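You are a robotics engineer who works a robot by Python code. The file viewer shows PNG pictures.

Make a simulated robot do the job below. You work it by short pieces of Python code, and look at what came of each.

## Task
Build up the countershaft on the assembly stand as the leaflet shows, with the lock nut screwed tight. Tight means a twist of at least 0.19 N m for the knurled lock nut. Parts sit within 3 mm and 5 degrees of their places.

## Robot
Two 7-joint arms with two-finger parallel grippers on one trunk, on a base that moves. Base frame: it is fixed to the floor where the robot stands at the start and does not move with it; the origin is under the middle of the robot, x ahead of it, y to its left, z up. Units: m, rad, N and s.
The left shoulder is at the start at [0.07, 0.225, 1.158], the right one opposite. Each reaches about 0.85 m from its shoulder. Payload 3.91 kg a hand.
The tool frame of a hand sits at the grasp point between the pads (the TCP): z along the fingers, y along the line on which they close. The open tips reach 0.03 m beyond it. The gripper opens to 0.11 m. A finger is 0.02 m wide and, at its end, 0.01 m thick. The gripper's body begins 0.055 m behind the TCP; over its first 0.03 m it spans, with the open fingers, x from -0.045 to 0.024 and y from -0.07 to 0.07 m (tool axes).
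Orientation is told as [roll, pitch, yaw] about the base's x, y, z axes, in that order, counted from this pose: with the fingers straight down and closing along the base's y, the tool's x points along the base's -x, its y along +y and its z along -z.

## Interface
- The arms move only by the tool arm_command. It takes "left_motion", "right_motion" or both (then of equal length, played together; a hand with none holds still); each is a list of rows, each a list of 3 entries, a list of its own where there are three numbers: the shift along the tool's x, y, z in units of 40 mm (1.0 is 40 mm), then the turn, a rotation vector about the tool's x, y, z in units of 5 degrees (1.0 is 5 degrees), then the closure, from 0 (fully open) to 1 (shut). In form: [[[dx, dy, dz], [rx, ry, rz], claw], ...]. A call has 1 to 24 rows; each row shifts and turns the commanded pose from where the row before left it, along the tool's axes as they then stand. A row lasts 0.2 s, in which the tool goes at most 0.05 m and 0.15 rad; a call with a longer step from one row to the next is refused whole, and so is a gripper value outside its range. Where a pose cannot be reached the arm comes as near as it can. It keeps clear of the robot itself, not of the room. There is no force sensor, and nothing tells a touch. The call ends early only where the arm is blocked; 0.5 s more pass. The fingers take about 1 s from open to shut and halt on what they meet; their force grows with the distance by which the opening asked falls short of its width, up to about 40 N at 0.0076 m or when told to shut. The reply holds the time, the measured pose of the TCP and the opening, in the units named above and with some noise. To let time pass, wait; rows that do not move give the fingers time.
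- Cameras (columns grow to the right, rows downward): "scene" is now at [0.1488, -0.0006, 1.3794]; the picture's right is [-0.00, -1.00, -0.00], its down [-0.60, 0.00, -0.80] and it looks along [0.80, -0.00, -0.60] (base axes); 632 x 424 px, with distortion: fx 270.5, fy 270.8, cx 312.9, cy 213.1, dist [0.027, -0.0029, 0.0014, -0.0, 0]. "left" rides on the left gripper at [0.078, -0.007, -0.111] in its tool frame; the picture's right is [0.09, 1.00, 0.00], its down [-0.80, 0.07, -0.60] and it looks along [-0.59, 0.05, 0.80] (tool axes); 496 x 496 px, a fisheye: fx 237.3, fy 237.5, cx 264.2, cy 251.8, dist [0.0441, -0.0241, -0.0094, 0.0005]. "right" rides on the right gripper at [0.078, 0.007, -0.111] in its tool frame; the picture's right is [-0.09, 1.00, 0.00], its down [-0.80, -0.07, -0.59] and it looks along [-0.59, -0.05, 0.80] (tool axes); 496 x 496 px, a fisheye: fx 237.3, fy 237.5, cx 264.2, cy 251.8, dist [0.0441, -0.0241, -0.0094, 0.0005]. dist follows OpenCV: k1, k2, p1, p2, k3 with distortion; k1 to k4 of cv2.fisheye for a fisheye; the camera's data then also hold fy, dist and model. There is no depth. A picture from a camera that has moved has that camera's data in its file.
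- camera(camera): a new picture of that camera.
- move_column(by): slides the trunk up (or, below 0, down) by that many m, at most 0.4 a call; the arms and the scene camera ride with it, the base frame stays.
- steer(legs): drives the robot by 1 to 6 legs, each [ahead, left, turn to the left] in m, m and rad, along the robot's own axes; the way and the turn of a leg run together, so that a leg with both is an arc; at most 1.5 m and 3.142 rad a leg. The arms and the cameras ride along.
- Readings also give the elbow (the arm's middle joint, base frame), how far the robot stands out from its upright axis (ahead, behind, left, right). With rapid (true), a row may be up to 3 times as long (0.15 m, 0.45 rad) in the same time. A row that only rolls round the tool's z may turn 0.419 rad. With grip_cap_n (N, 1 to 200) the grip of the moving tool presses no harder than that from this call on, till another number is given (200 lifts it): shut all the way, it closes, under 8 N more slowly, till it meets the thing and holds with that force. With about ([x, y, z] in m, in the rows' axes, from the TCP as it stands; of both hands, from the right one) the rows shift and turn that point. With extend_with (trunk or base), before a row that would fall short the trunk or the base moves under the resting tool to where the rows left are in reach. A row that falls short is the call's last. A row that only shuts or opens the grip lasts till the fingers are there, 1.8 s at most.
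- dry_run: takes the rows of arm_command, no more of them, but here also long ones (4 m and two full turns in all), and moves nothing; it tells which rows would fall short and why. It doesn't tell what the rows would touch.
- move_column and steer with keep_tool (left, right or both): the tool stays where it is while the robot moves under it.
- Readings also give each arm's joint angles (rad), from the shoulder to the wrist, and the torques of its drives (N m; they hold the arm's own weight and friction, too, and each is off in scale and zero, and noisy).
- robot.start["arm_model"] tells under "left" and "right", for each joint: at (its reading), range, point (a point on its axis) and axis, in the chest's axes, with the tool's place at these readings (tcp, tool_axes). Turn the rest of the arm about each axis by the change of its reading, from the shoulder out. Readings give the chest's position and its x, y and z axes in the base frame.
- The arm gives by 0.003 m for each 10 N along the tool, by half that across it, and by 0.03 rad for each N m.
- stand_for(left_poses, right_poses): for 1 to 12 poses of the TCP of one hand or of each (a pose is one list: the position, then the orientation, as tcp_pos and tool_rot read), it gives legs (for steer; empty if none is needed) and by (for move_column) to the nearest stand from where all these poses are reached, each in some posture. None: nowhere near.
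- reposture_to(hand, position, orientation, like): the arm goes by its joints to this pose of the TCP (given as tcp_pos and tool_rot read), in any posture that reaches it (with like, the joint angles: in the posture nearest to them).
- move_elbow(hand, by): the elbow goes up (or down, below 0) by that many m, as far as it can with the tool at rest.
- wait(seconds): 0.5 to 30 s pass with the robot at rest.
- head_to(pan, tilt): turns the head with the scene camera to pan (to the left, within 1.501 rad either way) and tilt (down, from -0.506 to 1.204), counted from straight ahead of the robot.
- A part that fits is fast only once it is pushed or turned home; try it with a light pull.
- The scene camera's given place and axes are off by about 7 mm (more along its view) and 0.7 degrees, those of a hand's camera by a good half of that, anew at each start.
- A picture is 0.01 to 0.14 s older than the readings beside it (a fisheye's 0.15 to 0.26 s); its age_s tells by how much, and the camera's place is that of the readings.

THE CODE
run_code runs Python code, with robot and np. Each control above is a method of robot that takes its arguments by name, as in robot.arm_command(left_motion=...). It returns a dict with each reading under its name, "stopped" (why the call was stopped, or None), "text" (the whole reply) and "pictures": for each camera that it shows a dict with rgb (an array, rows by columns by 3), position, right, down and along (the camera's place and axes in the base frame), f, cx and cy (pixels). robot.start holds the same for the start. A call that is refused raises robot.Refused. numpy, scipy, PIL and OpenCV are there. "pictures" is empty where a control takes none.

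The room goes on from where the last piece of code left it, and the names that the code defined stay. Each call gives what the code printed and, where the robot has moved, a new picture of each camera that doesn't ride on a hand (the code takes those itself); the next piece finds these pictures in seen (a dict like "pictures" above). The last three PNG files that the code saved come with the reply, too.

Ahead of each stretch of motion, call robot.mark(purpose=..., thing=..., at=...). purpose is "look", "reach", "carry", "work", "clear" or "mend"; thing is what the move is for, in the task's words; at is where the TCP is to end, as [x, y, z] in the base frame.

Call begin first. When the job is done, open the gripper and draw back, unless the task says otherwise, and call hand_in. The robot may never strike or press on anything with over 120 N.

Request:
begin()

```text
The code runs in /workdir/runs/start0.
time_s: 0.0
left_tcp_pos: [0.4458, 0.1662, 1.0907]
left_tool_rot: [0.0, 0.001, -0.001]
left_finger_gap: 0.1098
left_joint angles: [2.456, 0.613, -2.056, 1.855, -1.463, 0.688, 2.676]
left_joint torques: [13.51, -2.16, 5.7, -4.23, 0.09, 0.11, -0.04]
left_elbow: [0.2384, 0.3847, 1.348]
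right_tcp_pos: [0.4443, -0.2316, 1.1505]
right_tool_rot: [0.0, -0.001, 0.002]
right_finger_gap: 0.1099
right_joint angles: [-0.379, 2.553, 0.773, 1.775, -1.463, 0.887, 2.407]
right_joint torques: [11.56, 2.93, 4.8, -4.63, 0.06, -0.19, 0.08]
right_elbow: [0.1775, -0.383, 1.3932]
trunk travel left (down, up): [-0.653, 0.287]
robot x, y, heading: [-0.0016, -0.0036, 0.005]
stands out: [0.497, 0.265, 0.458, 0.46]
chest position: [0.0048, -0.0007, 1.1584]
chest axes: [[1.0, 0.0, -0.0037], [0.0, 1.0, 0.0002], [0.0037, -0.0002, 1.0]]
head pan, tilt: [-0.003, 0.637]
at 0 s; pictures: scene
```

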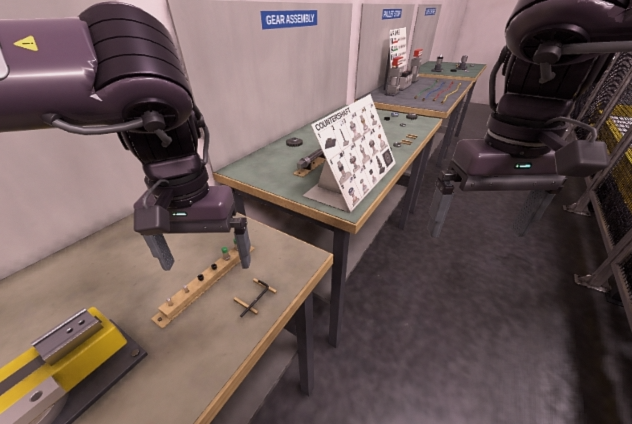

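```python
import numpy as np, cv2, os
from PIL import Image
print(os.getcwd())
print(robot.start.keys())
for k,v in robot.start.items():
    if k not in('pictures','text'): print(k,v)
p=robot.start['pictures']['scene']
print({k:v for k,v in p.items() if k!='rgb'})
im=Image.fromarray(p['rgb']); im.resize((im.width*3,im.height*3),Image.LANCZOS).save('s0.png')
```

```text
/workdir/runs/start0
dict_keys(['stopped', 'text', 'time_s', 'left_tcp_pos', 'left_tool_rot', 'left_finger_gap', 'left_joint angles', 'left_joint torques', 'left_elbow', 'right_tcp_pos', 'right_tool_rot', 'right_finger_gap', 'right_joint angles', 'right_joint torques', 'right_elbow', 'trunk travel left (down, up)', 'robot x, y, heading', 'stands out', 'chest position', 'chest axes', 'head pan, tilt', 'pictures', 'arm_model'])
stopped None
time_s 0.0
left_tcp_pos [0.4458, 0.1662, 1.0907]
left_tool_rot [0.0, 0.001, -0.001]
left_finger_gap 0.1098
left_joint angles [2.456, 0.613, -2.056, 1.855, -1.463, 0.688, 2.676]
left_joint torques [13.51, -2.16, 5.7, -4.23, 0.09, 0.11, -0.04]
left_elbow [0.2384, 0.3847, 1.348]
right_tcp_pos [0.4443, -0.2316, 1.1505]
right_tool_rot [0.0, -0.001, 0.002]
right_finger_gap 0.1099
right_joint angles [-0.379, 2.553, 0.773, 1.775, -1.463, 0.887, 2.407]
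right_joint torques [11.56, 2.93, 4.8, -4.63, 0.06, -0.19, 0.08]
right_elbow [0.1775, -0.383, 1.3932]
trunk travel left (down, up) [-0.653, 0.287]
robot x, y, heading [-0.0016, -0.0036, 0.005]
stands out [0.497, 0.265, 0.458, 0.46]
chest position [0.0048, -0.0007, 1.1584]
chest axes [[1.0, 0.0, -0.0037], [0.0, 1.0, 0.0002], [0.0037, -0.0002, 1.0]]
head pan, tilt [-0.003, 0.637]
arm_model {'left': {'at': [2.45638, 0.61191, -2.0553, 1.85511, -1.46189, 0.68696, 2.67489], 'range': [[-1.15192, 2.96706], [-0.40143, 2.56563], [-2.56563, 2.56563], [0.03491, 2.51327], [-1.46608, 1.46608], [-2.00713, 2.00713], [-3.00197, 3.00197]], 'point': [[0.0658, 0.1552, 0.0004], [0.0658, 0.2252, 0.0004], [0.1122, 0.2769, 0.0576], [0.2341, 0.3831, 0.1931], [0.3931, 0.146, 0.1828], [0.436, 0.1674, 0.1251], [0.4363, 0.1674, 0.0701]], 'axis': [[0.0, -1.0, 0.0002], [-0.7766, 0.0001, 0.63], [-0.5157, -0.5745, -0.6356], [0.5187, 0.3811, -0.7653], [-0.6863, -0.3483, -0.6385], [-0.4505, 0.8928, -0.0028], [-0.0063, 0.0, 1.0]], 'slides': [False, False, False, False, False, False, False], 'tcp': [0.4372, 0.1674, -0.0649], 'tool_axes': [[-1.0, -0.0006, -0.0063], [-0.0006, 1.0, 0.0], [0.0063, 0.0, -1.0]]}, 'right': {'at': [-0.37943, 2.55324, 0.77318, 1.7757, -1.46293, 0.88593, 2.40663], 'range': [[-1.15192, 2.96706], [-0.40143, 2.56563], [-2.56563, 2.56563], [0.03491, 2.51327], [-1.46608, 1.46608], [-2.00713, 2.00713], [-3.00197, 3.00197]], 'point': [[0.0658, -0.1548, 0.0005], [0.0658, -0.2248, 0.0005], [0.0932, -0.2747, 0.0701], [0.1735, -0.3796, 0.2346], [0.3905, -0.1938, 0.2326], [0.434, -0.2327, 0.1854], [0.4344, -0.2327, 0.1304]], 'axis': [[0.0, -1.0, 0.0002], [-0.9303, 0.0001, 0.3669], [0.3052, -0.5548, 0.774], [-0.504, 0.5955, 0.6256], [0.4633, -0.425, 0.7777], [0.6705, 0.7419, 0.006], [0.0078, 0.001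, -1.0]], 'slides': [False, False, False, False, False, False, False], 'tcp': [0.4355, -0.2325, -0.0046], 'tool_axes': [[-1.0, -0.0001, -0.0078], [-0.0001, 1.0, 0.001], [0.0078, 0.001, -1.0]]}}
{'position': array([ 1.4880e-01, -6.0000e-04,  1.3794e+00]), 'right': array([-3.9e-03, -1.0e+00, -1.0e-04]), 'down': array([-0.5979,  0.0025, -0.8016]), 'along': array([ 0.8016, -0.003 , -0.5979]), 'f': 270.5, 'cx': 312.9, 'cy': 213.1, 'fy': 270.8, 'dist': array([ 0.027 , -0.0029,  0.0014, -0.    ,  0.    ]), 'model': 'radial', 'age_s': 0.034}
at 0 s; pictures: s0.png
```

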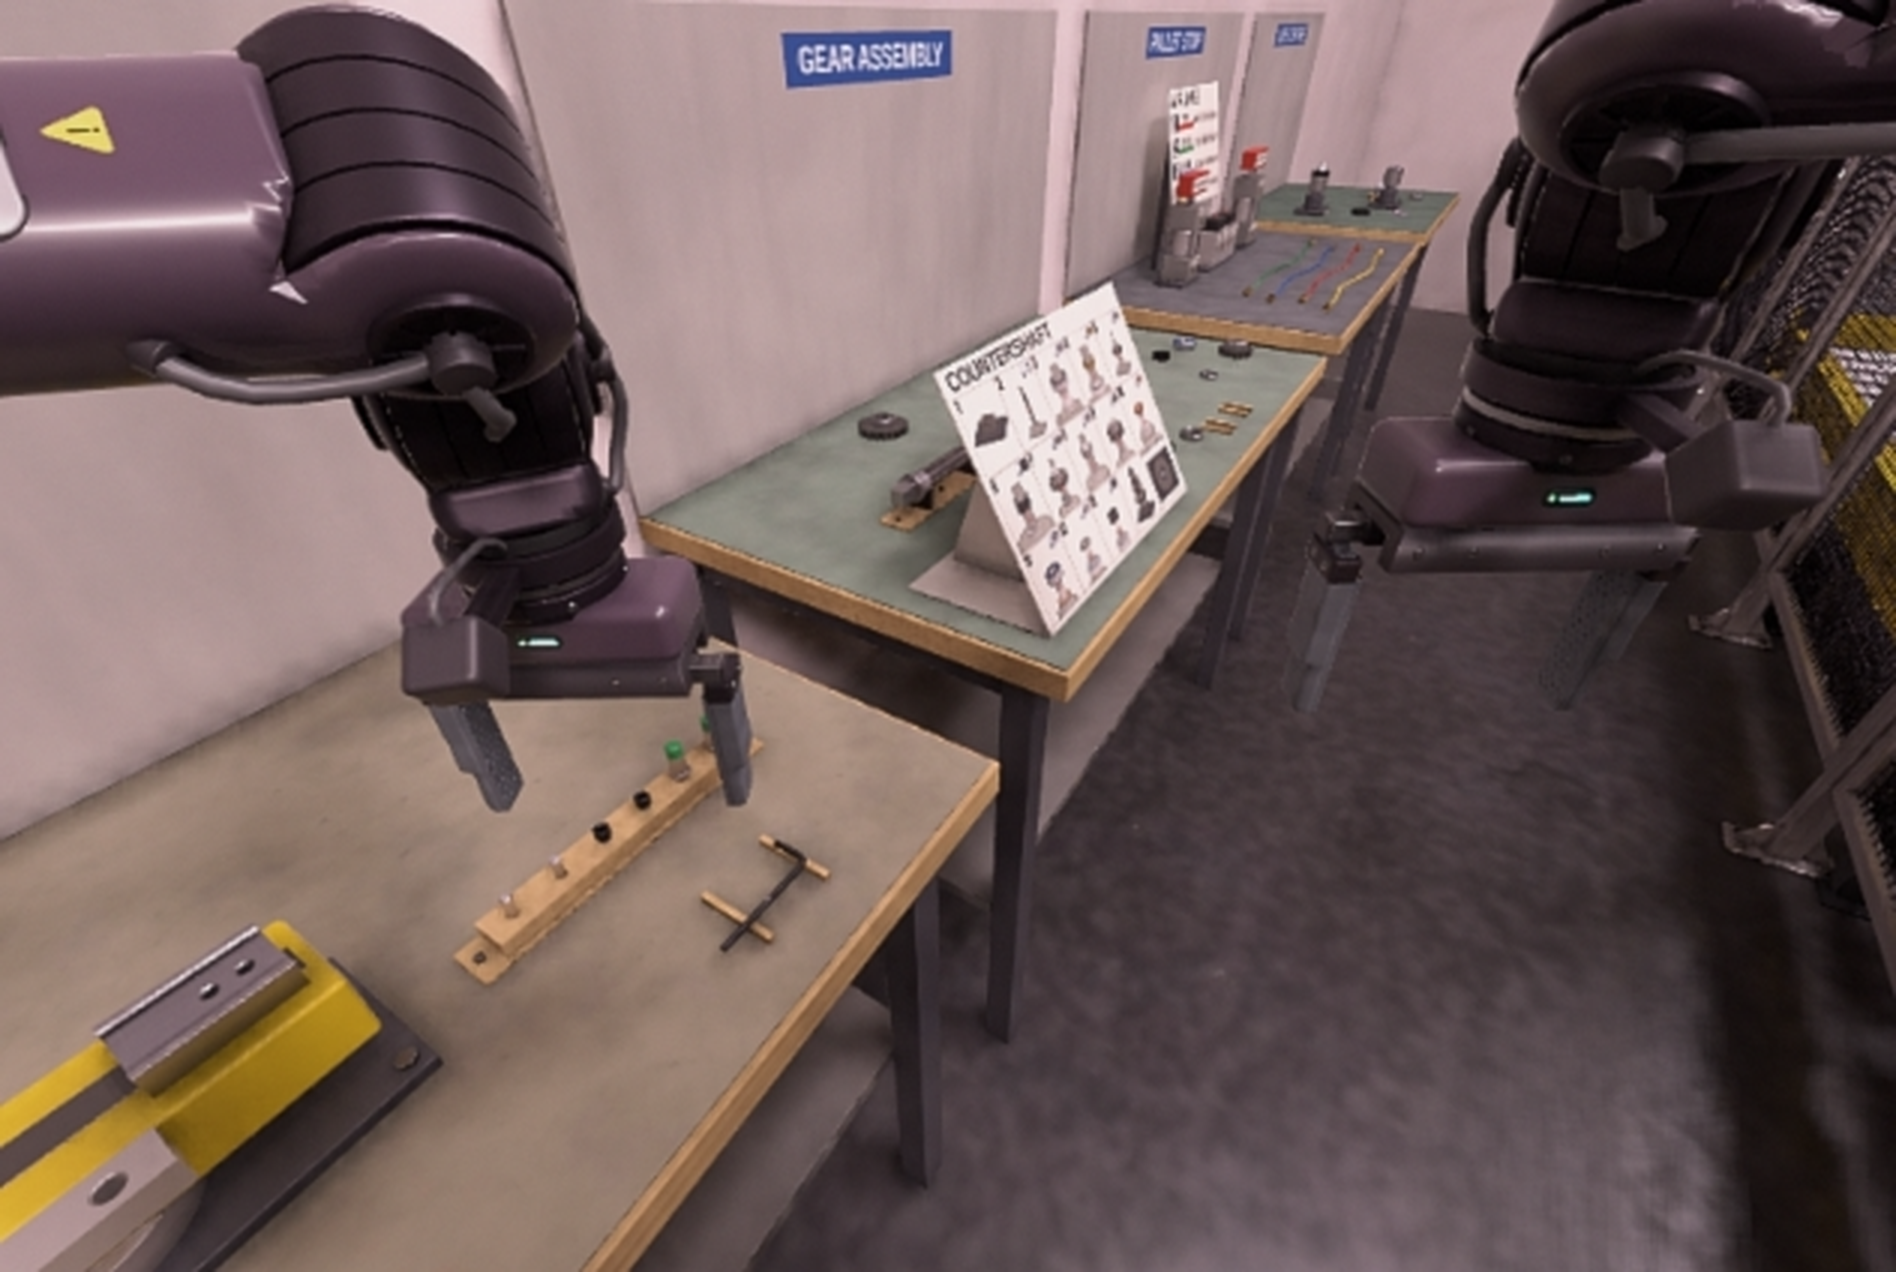

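```python
from scipy.spatial.transform import Rotation as Rot
def Kof(p): return np.array([[p['f'],0,p['cx']],[0,p.get('fy',p['f']),p['cy']],[0,0,1.]])
def Rc(p): return np.array([p['right'],p['down'],p['along']]).T
def ray(p,uv):
    uv=np.array(uv,float).reshape(-1,1,2)
    if p['model']=='radial': n=cv2.undistortPoints(uv,Kof(p),np.array(p['dist'],float))
    else: n=cv2.fisheye.undistortPoints(uv,Kof(p),np.array(p['dist'],float)[:4].reshape(4,1))
    n=n.reshape(-1,2); d=np.c_[n,np.ones(len(n))]@Rc(p).T
    return d/np.linalg.norm(d,axis=1,keepdims=True)
def onz(p,uv,z):
    d=ray(p,uv); o=np.array(p['position']); t=(z-o[2])/d[:,2]
    return (o+d*t[:,None]).squeeze()
def proj(p,X):
    X=np.array(X,float).reshape(-1,3); c=(X-p['position'])@Rc(p)
    if p['model']=='radial': u,_=cv2.projectPoints(c,np.zeros(3),np.zeros(3),Kof(p),np.array(p['dist'],float))
    else:
        r=np.hypot(c[:,0],c[:,1]); th=np.arctan2(r,c[:,2]); k=p['dist']
        td=th*(1+k[0]*th**2+k[1]*th**4+k[2]*th**6+k[3]*th**8); s=td/np.maximum(r,1e-12)
        u=np.c_[p['f']*c[:,0]*s+p['cx'],p['fy']*c[:,1]*s+p['cy']]
    return u.reshape(-1,2).squeeze()
def save(p,name,box=None,s=3):
    a=p['rgb'] if isinstance(p,dict) else p
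    if box is not None: a=a[box[1]:box[3],box[0]:box[2]]
    im=Image.fromarray(a); im.resize((int(im.width*s),int(im.height*s)),Image.LANCZOS).save(name)
def tri(obs):
    A=np.zeros((3,3));b=np.zeros(3)
    for p,uv in obs:
        d=ray(p,uv)[0];M=np.eye(3)-np.outer(d,d);A+=M;b+=M@p['position']
    X=np.linalg.solve(A,b)
    return X,[np.round(proj(p,X)-np.array(uv),1) for p,uv in obs]
np.set_printoptions(precision=4,suppress=True,linewidth=160)
p0=robot.start['pictures']['scene']
print('leg',onz(p0,(1000/3,1040/3),0))
for z in (0.7,0.75,0.8,0.85,0.9):
    print(z,onz(p0,[(1068/3,672/3),(1326/3,357/3),(641/3,520/3),(997/3,763/3),(590/3,1265/3)],z).tolist())
print('fence',onz(p0,[(1730/3,850/3),(1700/3,625/3)],0))
r=robot.camera(camera='left'); pl0=r['pictures']['left']; save(pl0,'l.png',s=2)
r=robot.camera(camera='right'); pr0=r['pictures']['right']; save(pr0,'r.png',s=2)
print({k:v for k,v in pl0.items() if k!='rgb'}); print(r['text'])
```

```text
leg [ 0.8579 -0.1075  0.    ]
0.7 [[0.9865140542241895, -0.175377020699407, 0.7000000000000001], [2.2769029161440146, -1.0102448389977858, 0.7], [1.4083367550019892, 0.5115272617675363, 0.7], [0.8193520871309043, -0.07080380067791718, 0.7], [0.34814171406194416, 0.2367487030656987, 0.7]]
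0.75 [[0.9248630346315938, -0.1625144198236779, 0.7500000000000001], [2.1202865696512254, -0.9359406854065445, 0.75], [1.3156419687934238, 0.4738375898682475, 0.75], [0.7700032435092599, -0.06563719774312787, 0.75], [0.3334712905955073, 0.21928118002583272, 0.75]]
0.8 [[0.8632120150389981, -0.1496518189479488, 0.8], [1.9636702231584369, -0.8616365318153033, 0.8], [1.222947182584858, 0.43614791796895863, 0.8], [0.7206543998876154, -0.06047059480833855, 0.8], [0.3188008671290704, 0.20181365698596673, 0.8]]
0.85 [[0.8015609954464025, -0.13678921807221972, 0.85], [1.807053876665648, -0.7873323782240621, 0.85], [1.1302523963762925, 0.39845824606966984, 0.85], [0.6713055562659711, -0.05530399187354925, 0.85], [0.30413044366263353, 0.18434613394610078, 0.85]]
0.9 [[0.7399099758538068, -0.12392661719649062, 0.9], [1.650437530172859, -0.7130282246328208, 0.9], [1.0375576101677269, 0.36076857417038105, 0.8999999999999999], [0.6219567126443266, -0.050137388938759936, 0.9], [0.28946002019619665, 0.16687861090623482, 0.8999999999999999]]
fence [[ 1.265  -1.6465  0.    ]
 [ 2.0622 -2.1816  0.    ]]
{'position': array([0.3673, 0.1609, 1.201 ]), 'right': array([-0.0871,  0.9962, -0.0003]), 'down': array([0.8022, 0.0702, 0.593 ]), 'along': array([ 0.5907,  0.0514, -0.8052]), 'f': 237.3, 'cx': 264.2, 'cy': 251.8, 'fy': 237.5, 'dist': array([ 0.0441, -0.0241, -0.0094,  0.0005]), 'model': 'fisheye', 'age_s': 0.223}
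taken
at 0 s; pictures: l.png, r.png
```

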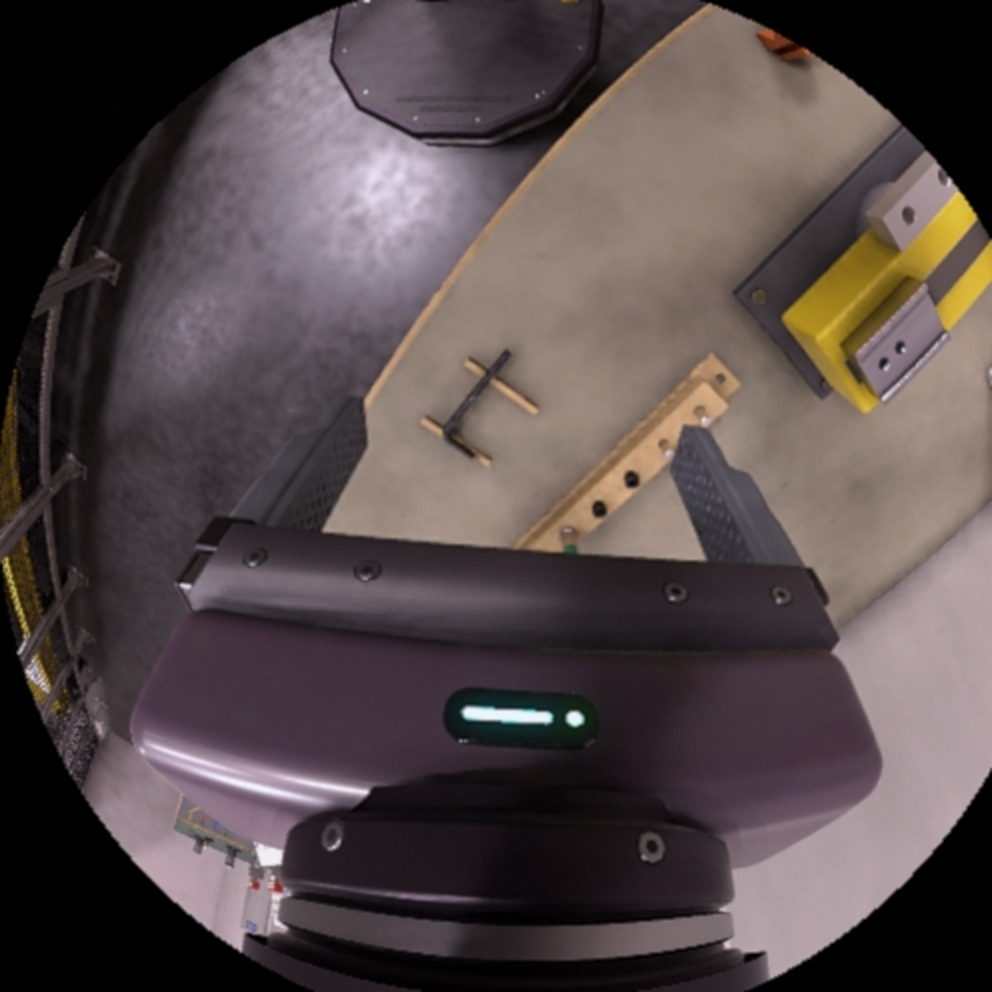

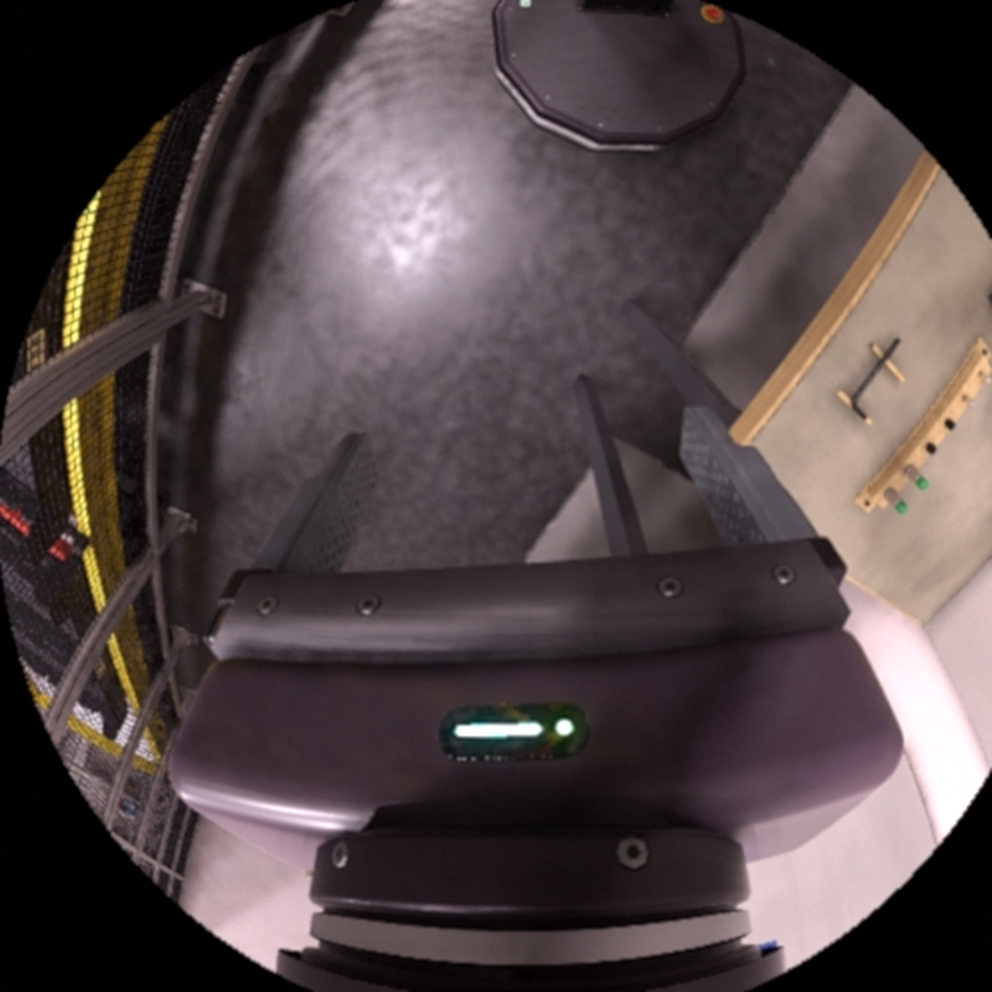

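```python
H=0.85
C=onz(p0,(1068/3,672/3),H); E=onz(p0,(1326/3,357/3),H)
u=(E-C); u/=np.linalg.norm(u); n=np.array([-u[1],u[0],0])
print(u,n,np.arctan2(n[1],n[0]))
def bc(X): return np.array([(X-C)@u,(X-C)@n,X[2]])
for nm,q in dict(lb=(1052,634),rb=(1187,487),gear=(883,428),shaft=(905,505),g2=(1235,352),blk=(1160,357),brg=(1185,345),sp=(1208,377),w=(1191,436),k1=(1219,427),k2=(1235,410),foot=(910,585)).items():
    print(nm,bc(onz(p0,np.array(q)/3,H)))
for z in (1.0,1.05,1.08,1.1):
    print(z,bc(onz(p0,(934/3,372/3),z)),bc(onz(p0,(1113/3,283/3),z)))
print(bc(np.array([0,0,0.])))
save(p0,'a.png',(280,80,460,230),8)
```

```text
[ 0.8396 -0.5432  0.    ] [0.5432 0.8396 0.    ] 0.9965404864135746
lb [0.0508 0.0434 0.85  ]
rb [0.4813 0.0393 0.85  ]
gear [0.4222 0.5404 0.85  ]
shaft [0.2146 0.3526 0.85  ]
g2 [1.1346 0.1636 0.85  ]
blk [1.0235 0.2822 0.85  ]
brg [1.1262 0.2659 0.85  ]
sp [0.9578 0.1624 0.85  ]
w [0.6654 0.096  0.85  ]
k1 [0.7269 0.0692 0.85  ]
k2 [0.8167 0.0693 0.85  ]
foot [0.0483 0.2308 0.85  ]
1.0 [0.3271 0.3765 1.    ] [0.9239 0.3628 1.    ]
1.05 [0.202  0.2952 1.05  ] [0.7202 0.2833 1.05  ]
1.08 [0.1269 0.2464 1.08  ] [0.5979 0.2357 1.08  ]
1.1 [0.0769 0.2139 1.1   ] [0.5164 0.2039 1.1   ]
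[-0.7473 -0.3206  0.    ]
at 0 s; pictures: a.png
```

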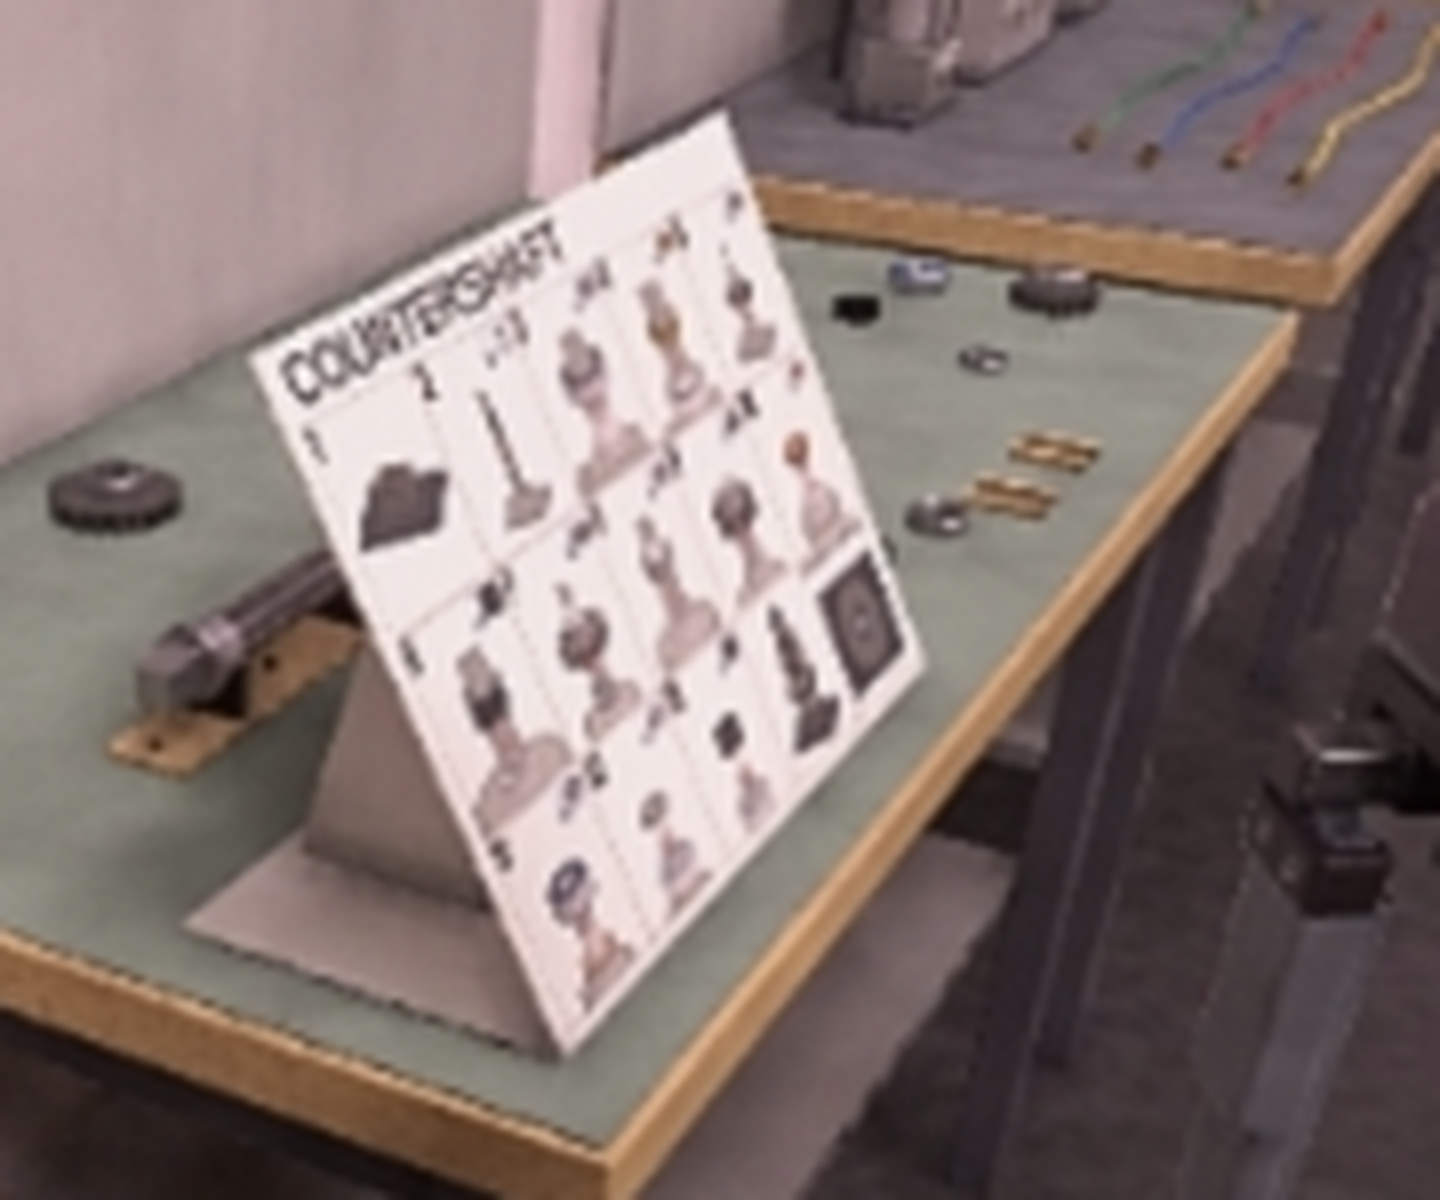

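```python
def W(uu,nn,z=0): 
    X=C+uu*u+nn*n; X[2]=z; return X
HB=np.arctan2(n[1],n[0])
def leg_to(cur,tgt):
    dx=np.array(tgt[:2])-np.array(cur[:2]); th=tgt[2]-cur[2]
    a=cur[2]+th/2; R=np.array([[np.cos(a),np.sin(a)],[-np.sin(a),np.cos(a)]])
    k=1 if abs(th)<1e-6 else (th/2)/np.sin(th/2)
    v=R@dx*k
    return [float(v[0]),float(v[1]),float(th)]
cur=robot.start['robot x, y, heading']
a=[*W(-0.10,-0.40)[:2],cur[2]]; b=[*W(0.30,-0.37)[:2],HB]
legs=[leg_to(cur,a),leg_to(a,b)]; print(legs,b)
robot.mark(purpose='look',thing='leaflet',at=[float(x) for x in W(0.13,0.07,1.19)])
r=robot.move_column(by=0.10)
r=robot.steer(legs=legs); print(r['text'])
```

```text
[[0.4998374597308293, -0.4172113033393578, 0.0], [0.22580897488013757, -0.3518052606694302, 0.9915404864135746]] [np.float64(0.8524522719795213), np.float64(-0.6104030670809133), np.float64(0.9965404864135746)]
time_s: 8.8
left_tcp_pos: [0.9627, -0.1444, 1.1908]
left_tool_rot: [0.002, 0.002, 1.007]
left_finger_gap: 0.1098
left_joint angles: [2.457, 0.611, -2.056, 1.855, -1.463, 0.689, 2.674]
left_joint torques: [13.87, -1.82, 5.97, -3.92, 0.0, 0.15, 0.01]
left_elbow: [0.6716, -0.2015, 1.4504]
right_tcp_pos: [1.2994, -0.3585, 1.2503]
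right_tool_rot: [0.002, -0.001, 1.007]
right_finger_gap: 0.1099
right_joint angles: [-0.379, 2.553, 0.773, 1.775, -1.466, 0.888, 2.403]
right_joint torques: [11.89, 2.5, 5.06, -4.28, -0.04, -0.2, 0.09]
right_elbow: [1.2849, -0.6623, 1.4907]
trunk travel left (down, up): [-0.753, 0.187]
robot x, y, heading: [0.8663, -0.609, 1.01]
stands out: [0.497, 0.265, 0.457, 0.46]
chest position: [0.8684, -0.6048, 1.2588]
chest axes: [[0.535, 0.8449, -0.0039], [-0.8449, 0.535, 0.0003], [0.0023, 0.0031, 1.0]]
head pan, tilt: [-0.003, 0.637]
at 9 s; pictures: scene
```

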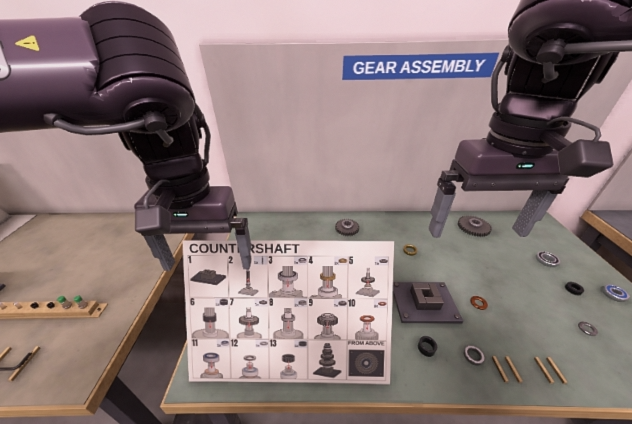

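```python
def shot(cam,N=1):
    ps=[robot.camera(camera=cam)['pictures'][cam] for i in range(N)]
    p=dict(ps[-1]); p['rgb']=np.clip(np.mean([q['rgb'].astype(float) for q in ps],0)+.5,0,255).astype(np.uint8)
    for k in('position','right','down','along'): p[k]=np.mean([q[k] for q in ps],0)
    return p
p1=shot('scene',8)
save(p1,'a.png',(180,235,400,390),8)
save(p1,'b.png',(320,200,632,424),6)
pl1=shot('left',6); save(pl1,'l.png',s=3)
pr1=shot('right',6)
```

```text
at 9 s; pictures: a.png, b.png, l.png
```

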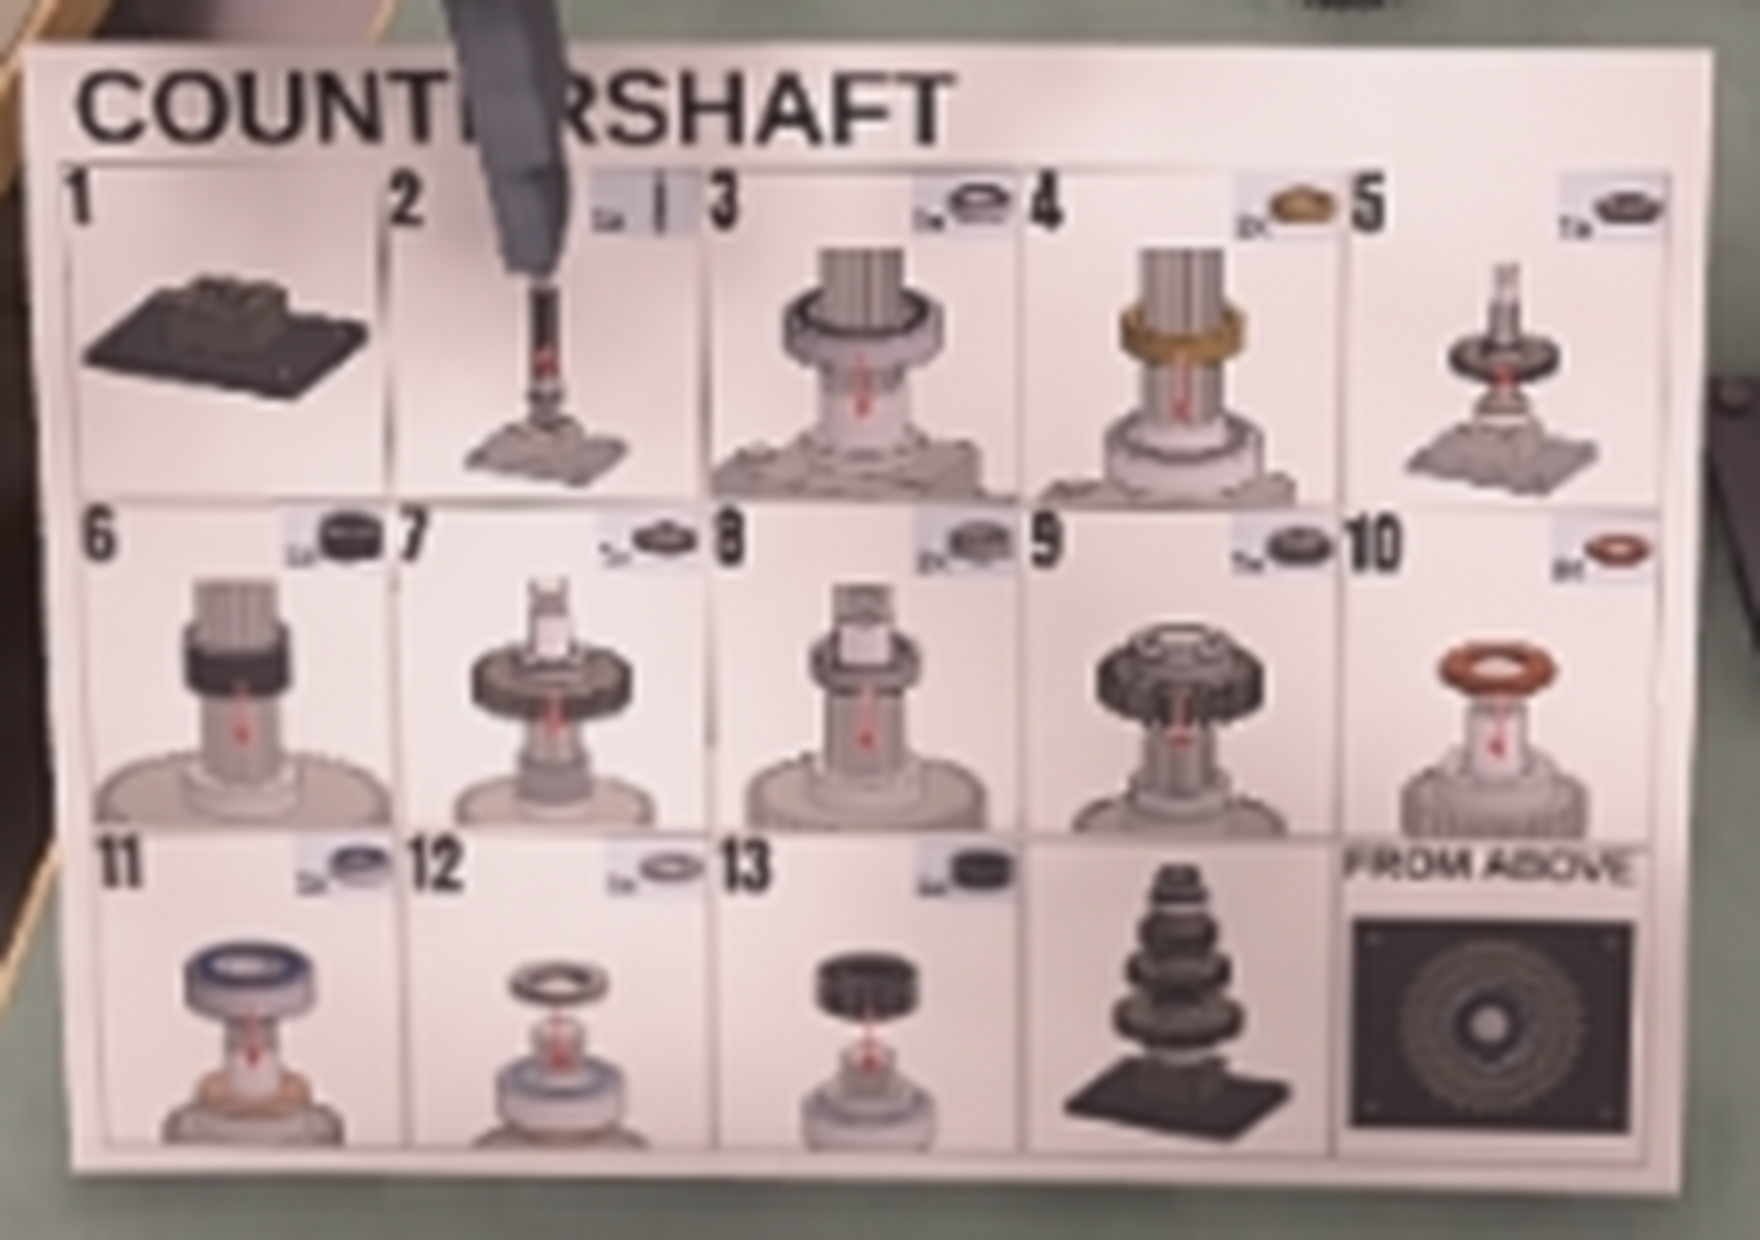

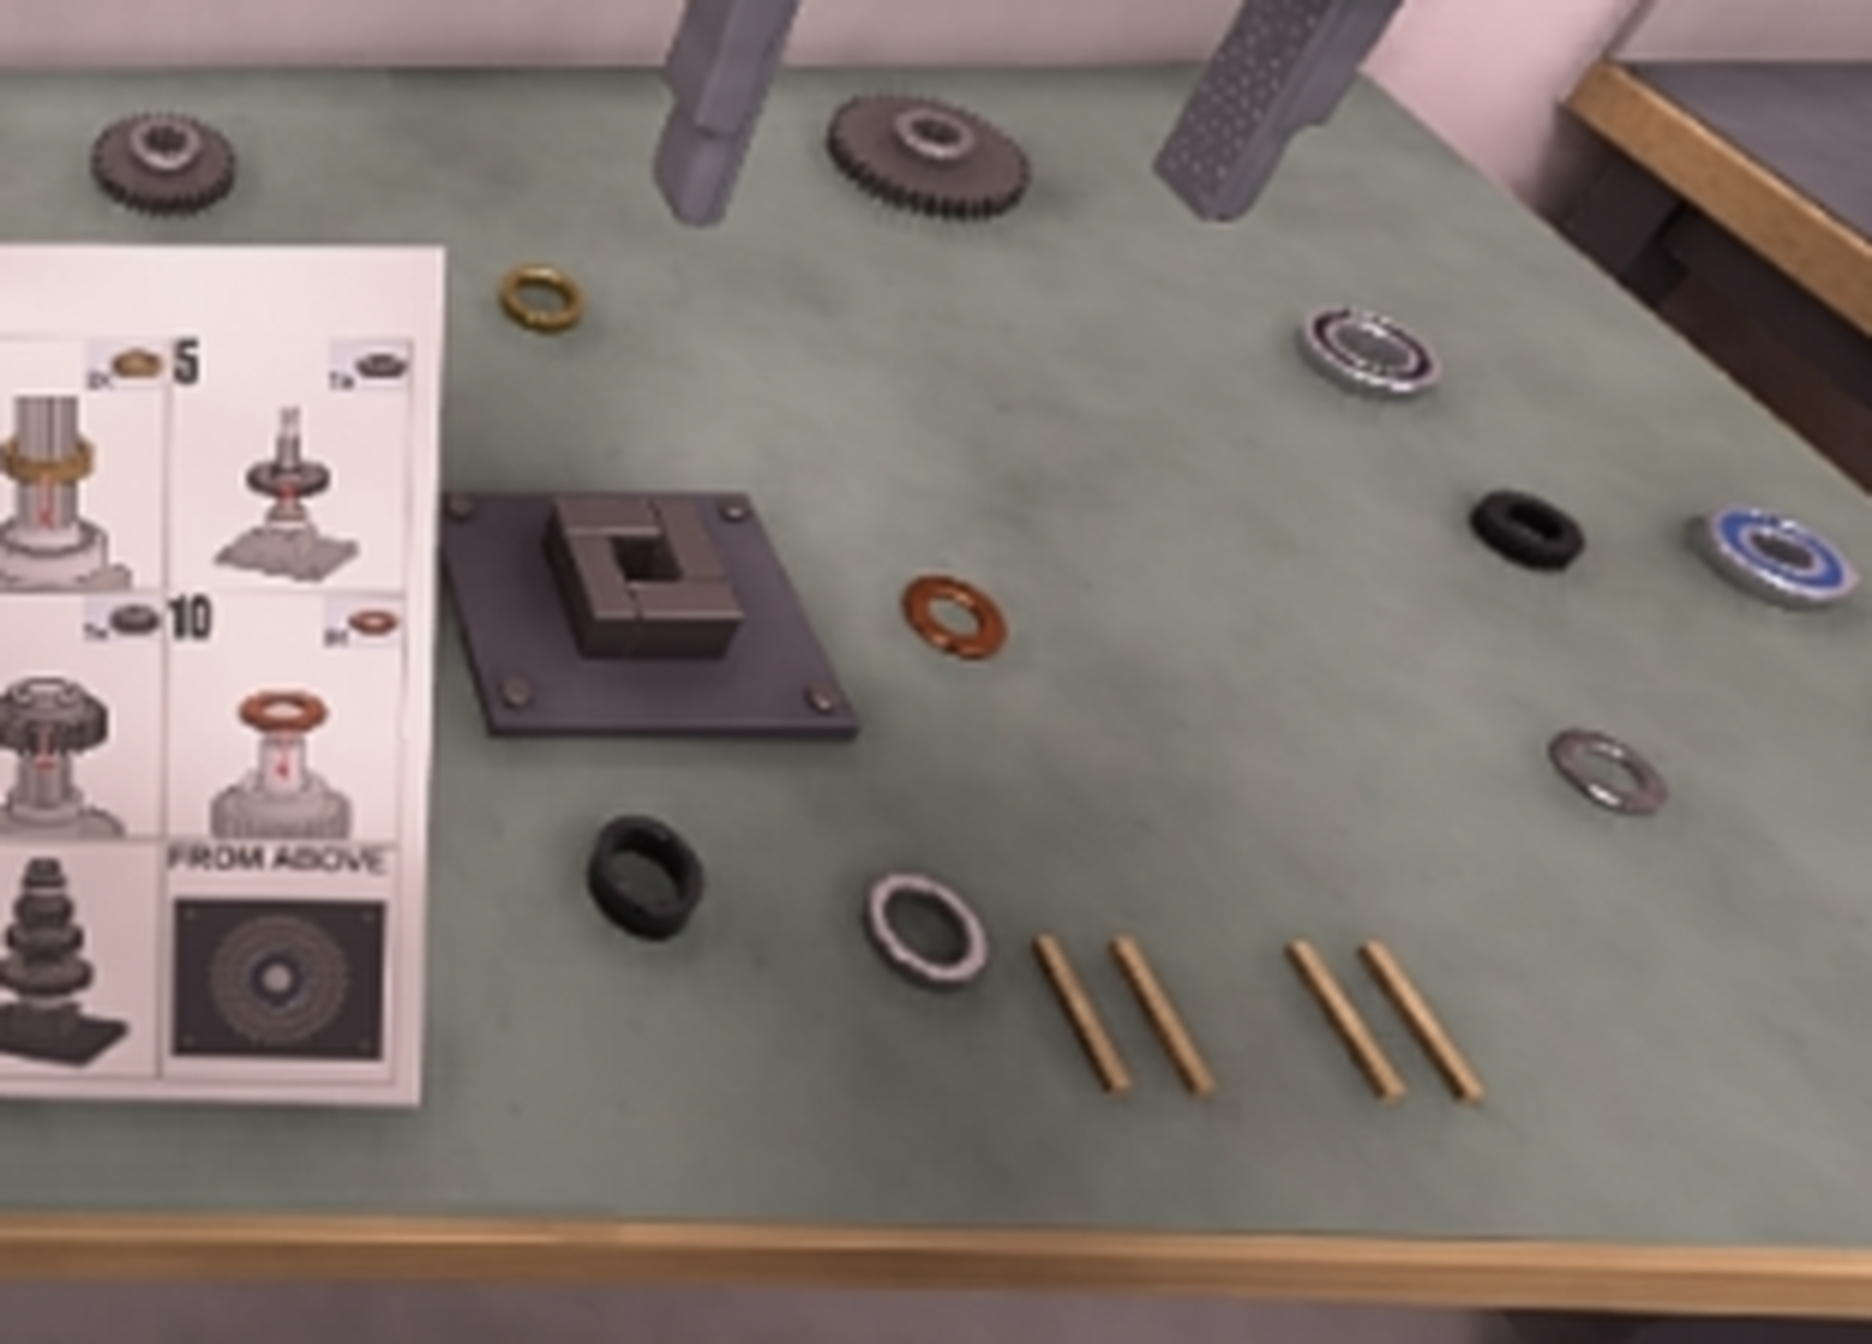

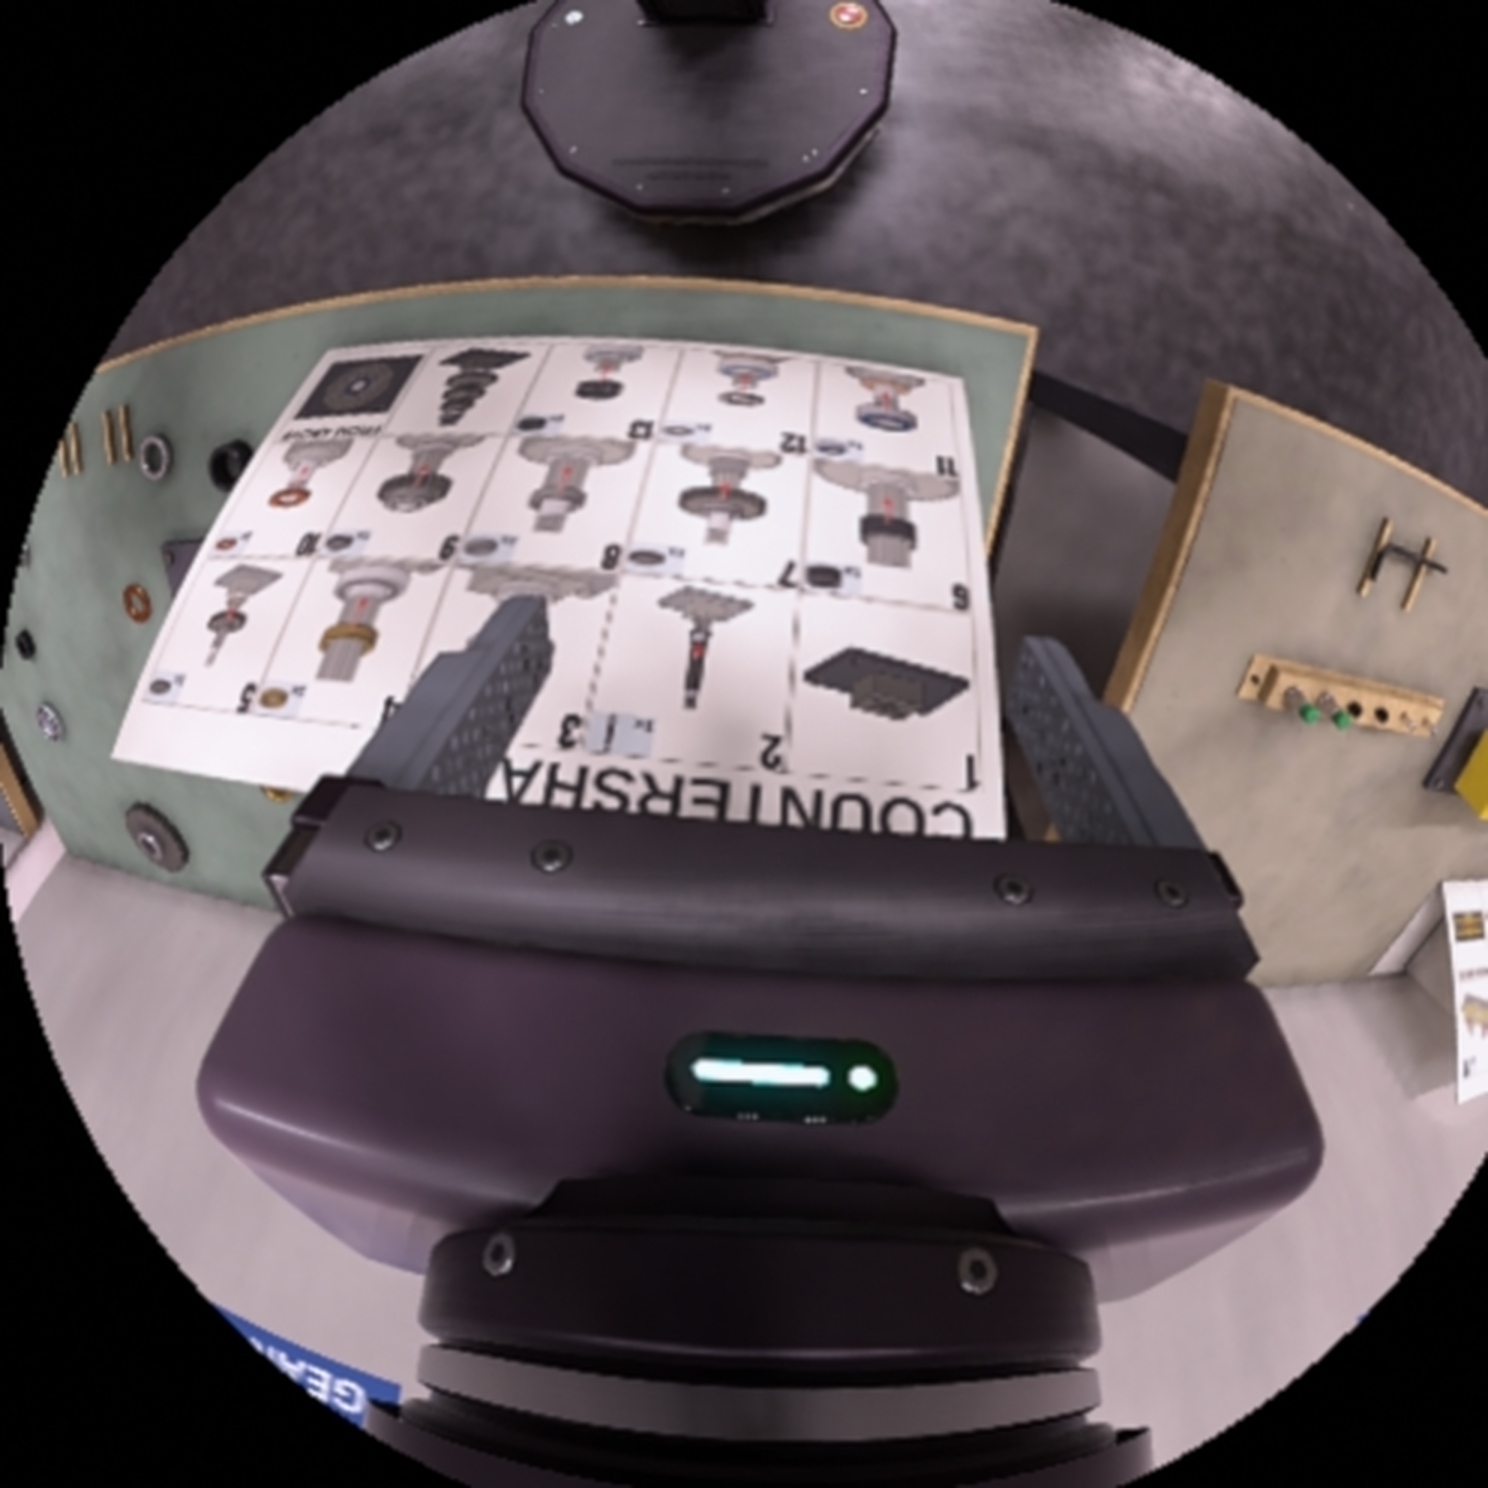

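```python
def rectify(p,O,ex,ey,w,h,res):
    xs,ys=np.meshgrid(np.arange(int(w/res))*res,np.arange(int(h/res))*res)
    X=np.array(O)+xs[...,None]*np.array(ex)+ys[...,None]*np.array(ey)
    uv=proj(p,X.reshape(-1,3)).reshape(*xs.shape,2).astype(np.float32)
    return cv2.remap(p['rgb'],uv[...,0],uv[...,1],cv2.INTER_LANCZOS4)
def sc(q,box,s): return ((q[0]+.5)/s-.5+box[0],(q[1]+.5)/s-.5+box[1])
bx=(180,235)
TR,_=tri([(p1,sc((1712,48),bx,8)),(pl1,sc((112,757),(0,0),3))]);print(TR,_,bc(TR))
BL,_=tri([(p1,sc((75,1168),bx,8)),(pl1,sc((962,378),(0,0),3))]);print(BL,_,bc(BL))
BR,_=tri([(p1,sc((1678,1192),bx,8)),(pl1,sc((330,350),(0,0),3))]);print(BR,_,bc(BR))
ex=(BR-BL);w=np.linalg.norm(ex);ex/=w;ey=BR-TR;h=np.linalg.norm(ey);ey/=h
O=BL-ey*h
Image.fromarray(rectify(pl1,O,ex,ey,w,h,0.00024)).save('a.png')
Image.fromarray(rectify(pr1,O,ex,ey,w,h,0.00024)).save('b.png')
save(pr1,'r.png',s=3)
```

```text
[ 1.2947 -0.2352  1.1078] [array([-0.2,  2.7]), array([-0.8,  3.4])] [0.4675 0.1853 1.1078]
[ 0.858  -0.1231  0.8404] [array([-1.6,  0.6]), array([-1.6,  0.5])] [0.0399 0.0422 0.8404]
[ 1.2133 -0.3612  0.8373] [array([-1.3,  2.7]), array([-1.7,  2.2])] [0.4676 0.0352 0.8373]
at 9 s; pictures: a.png, b.png, r.png
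```

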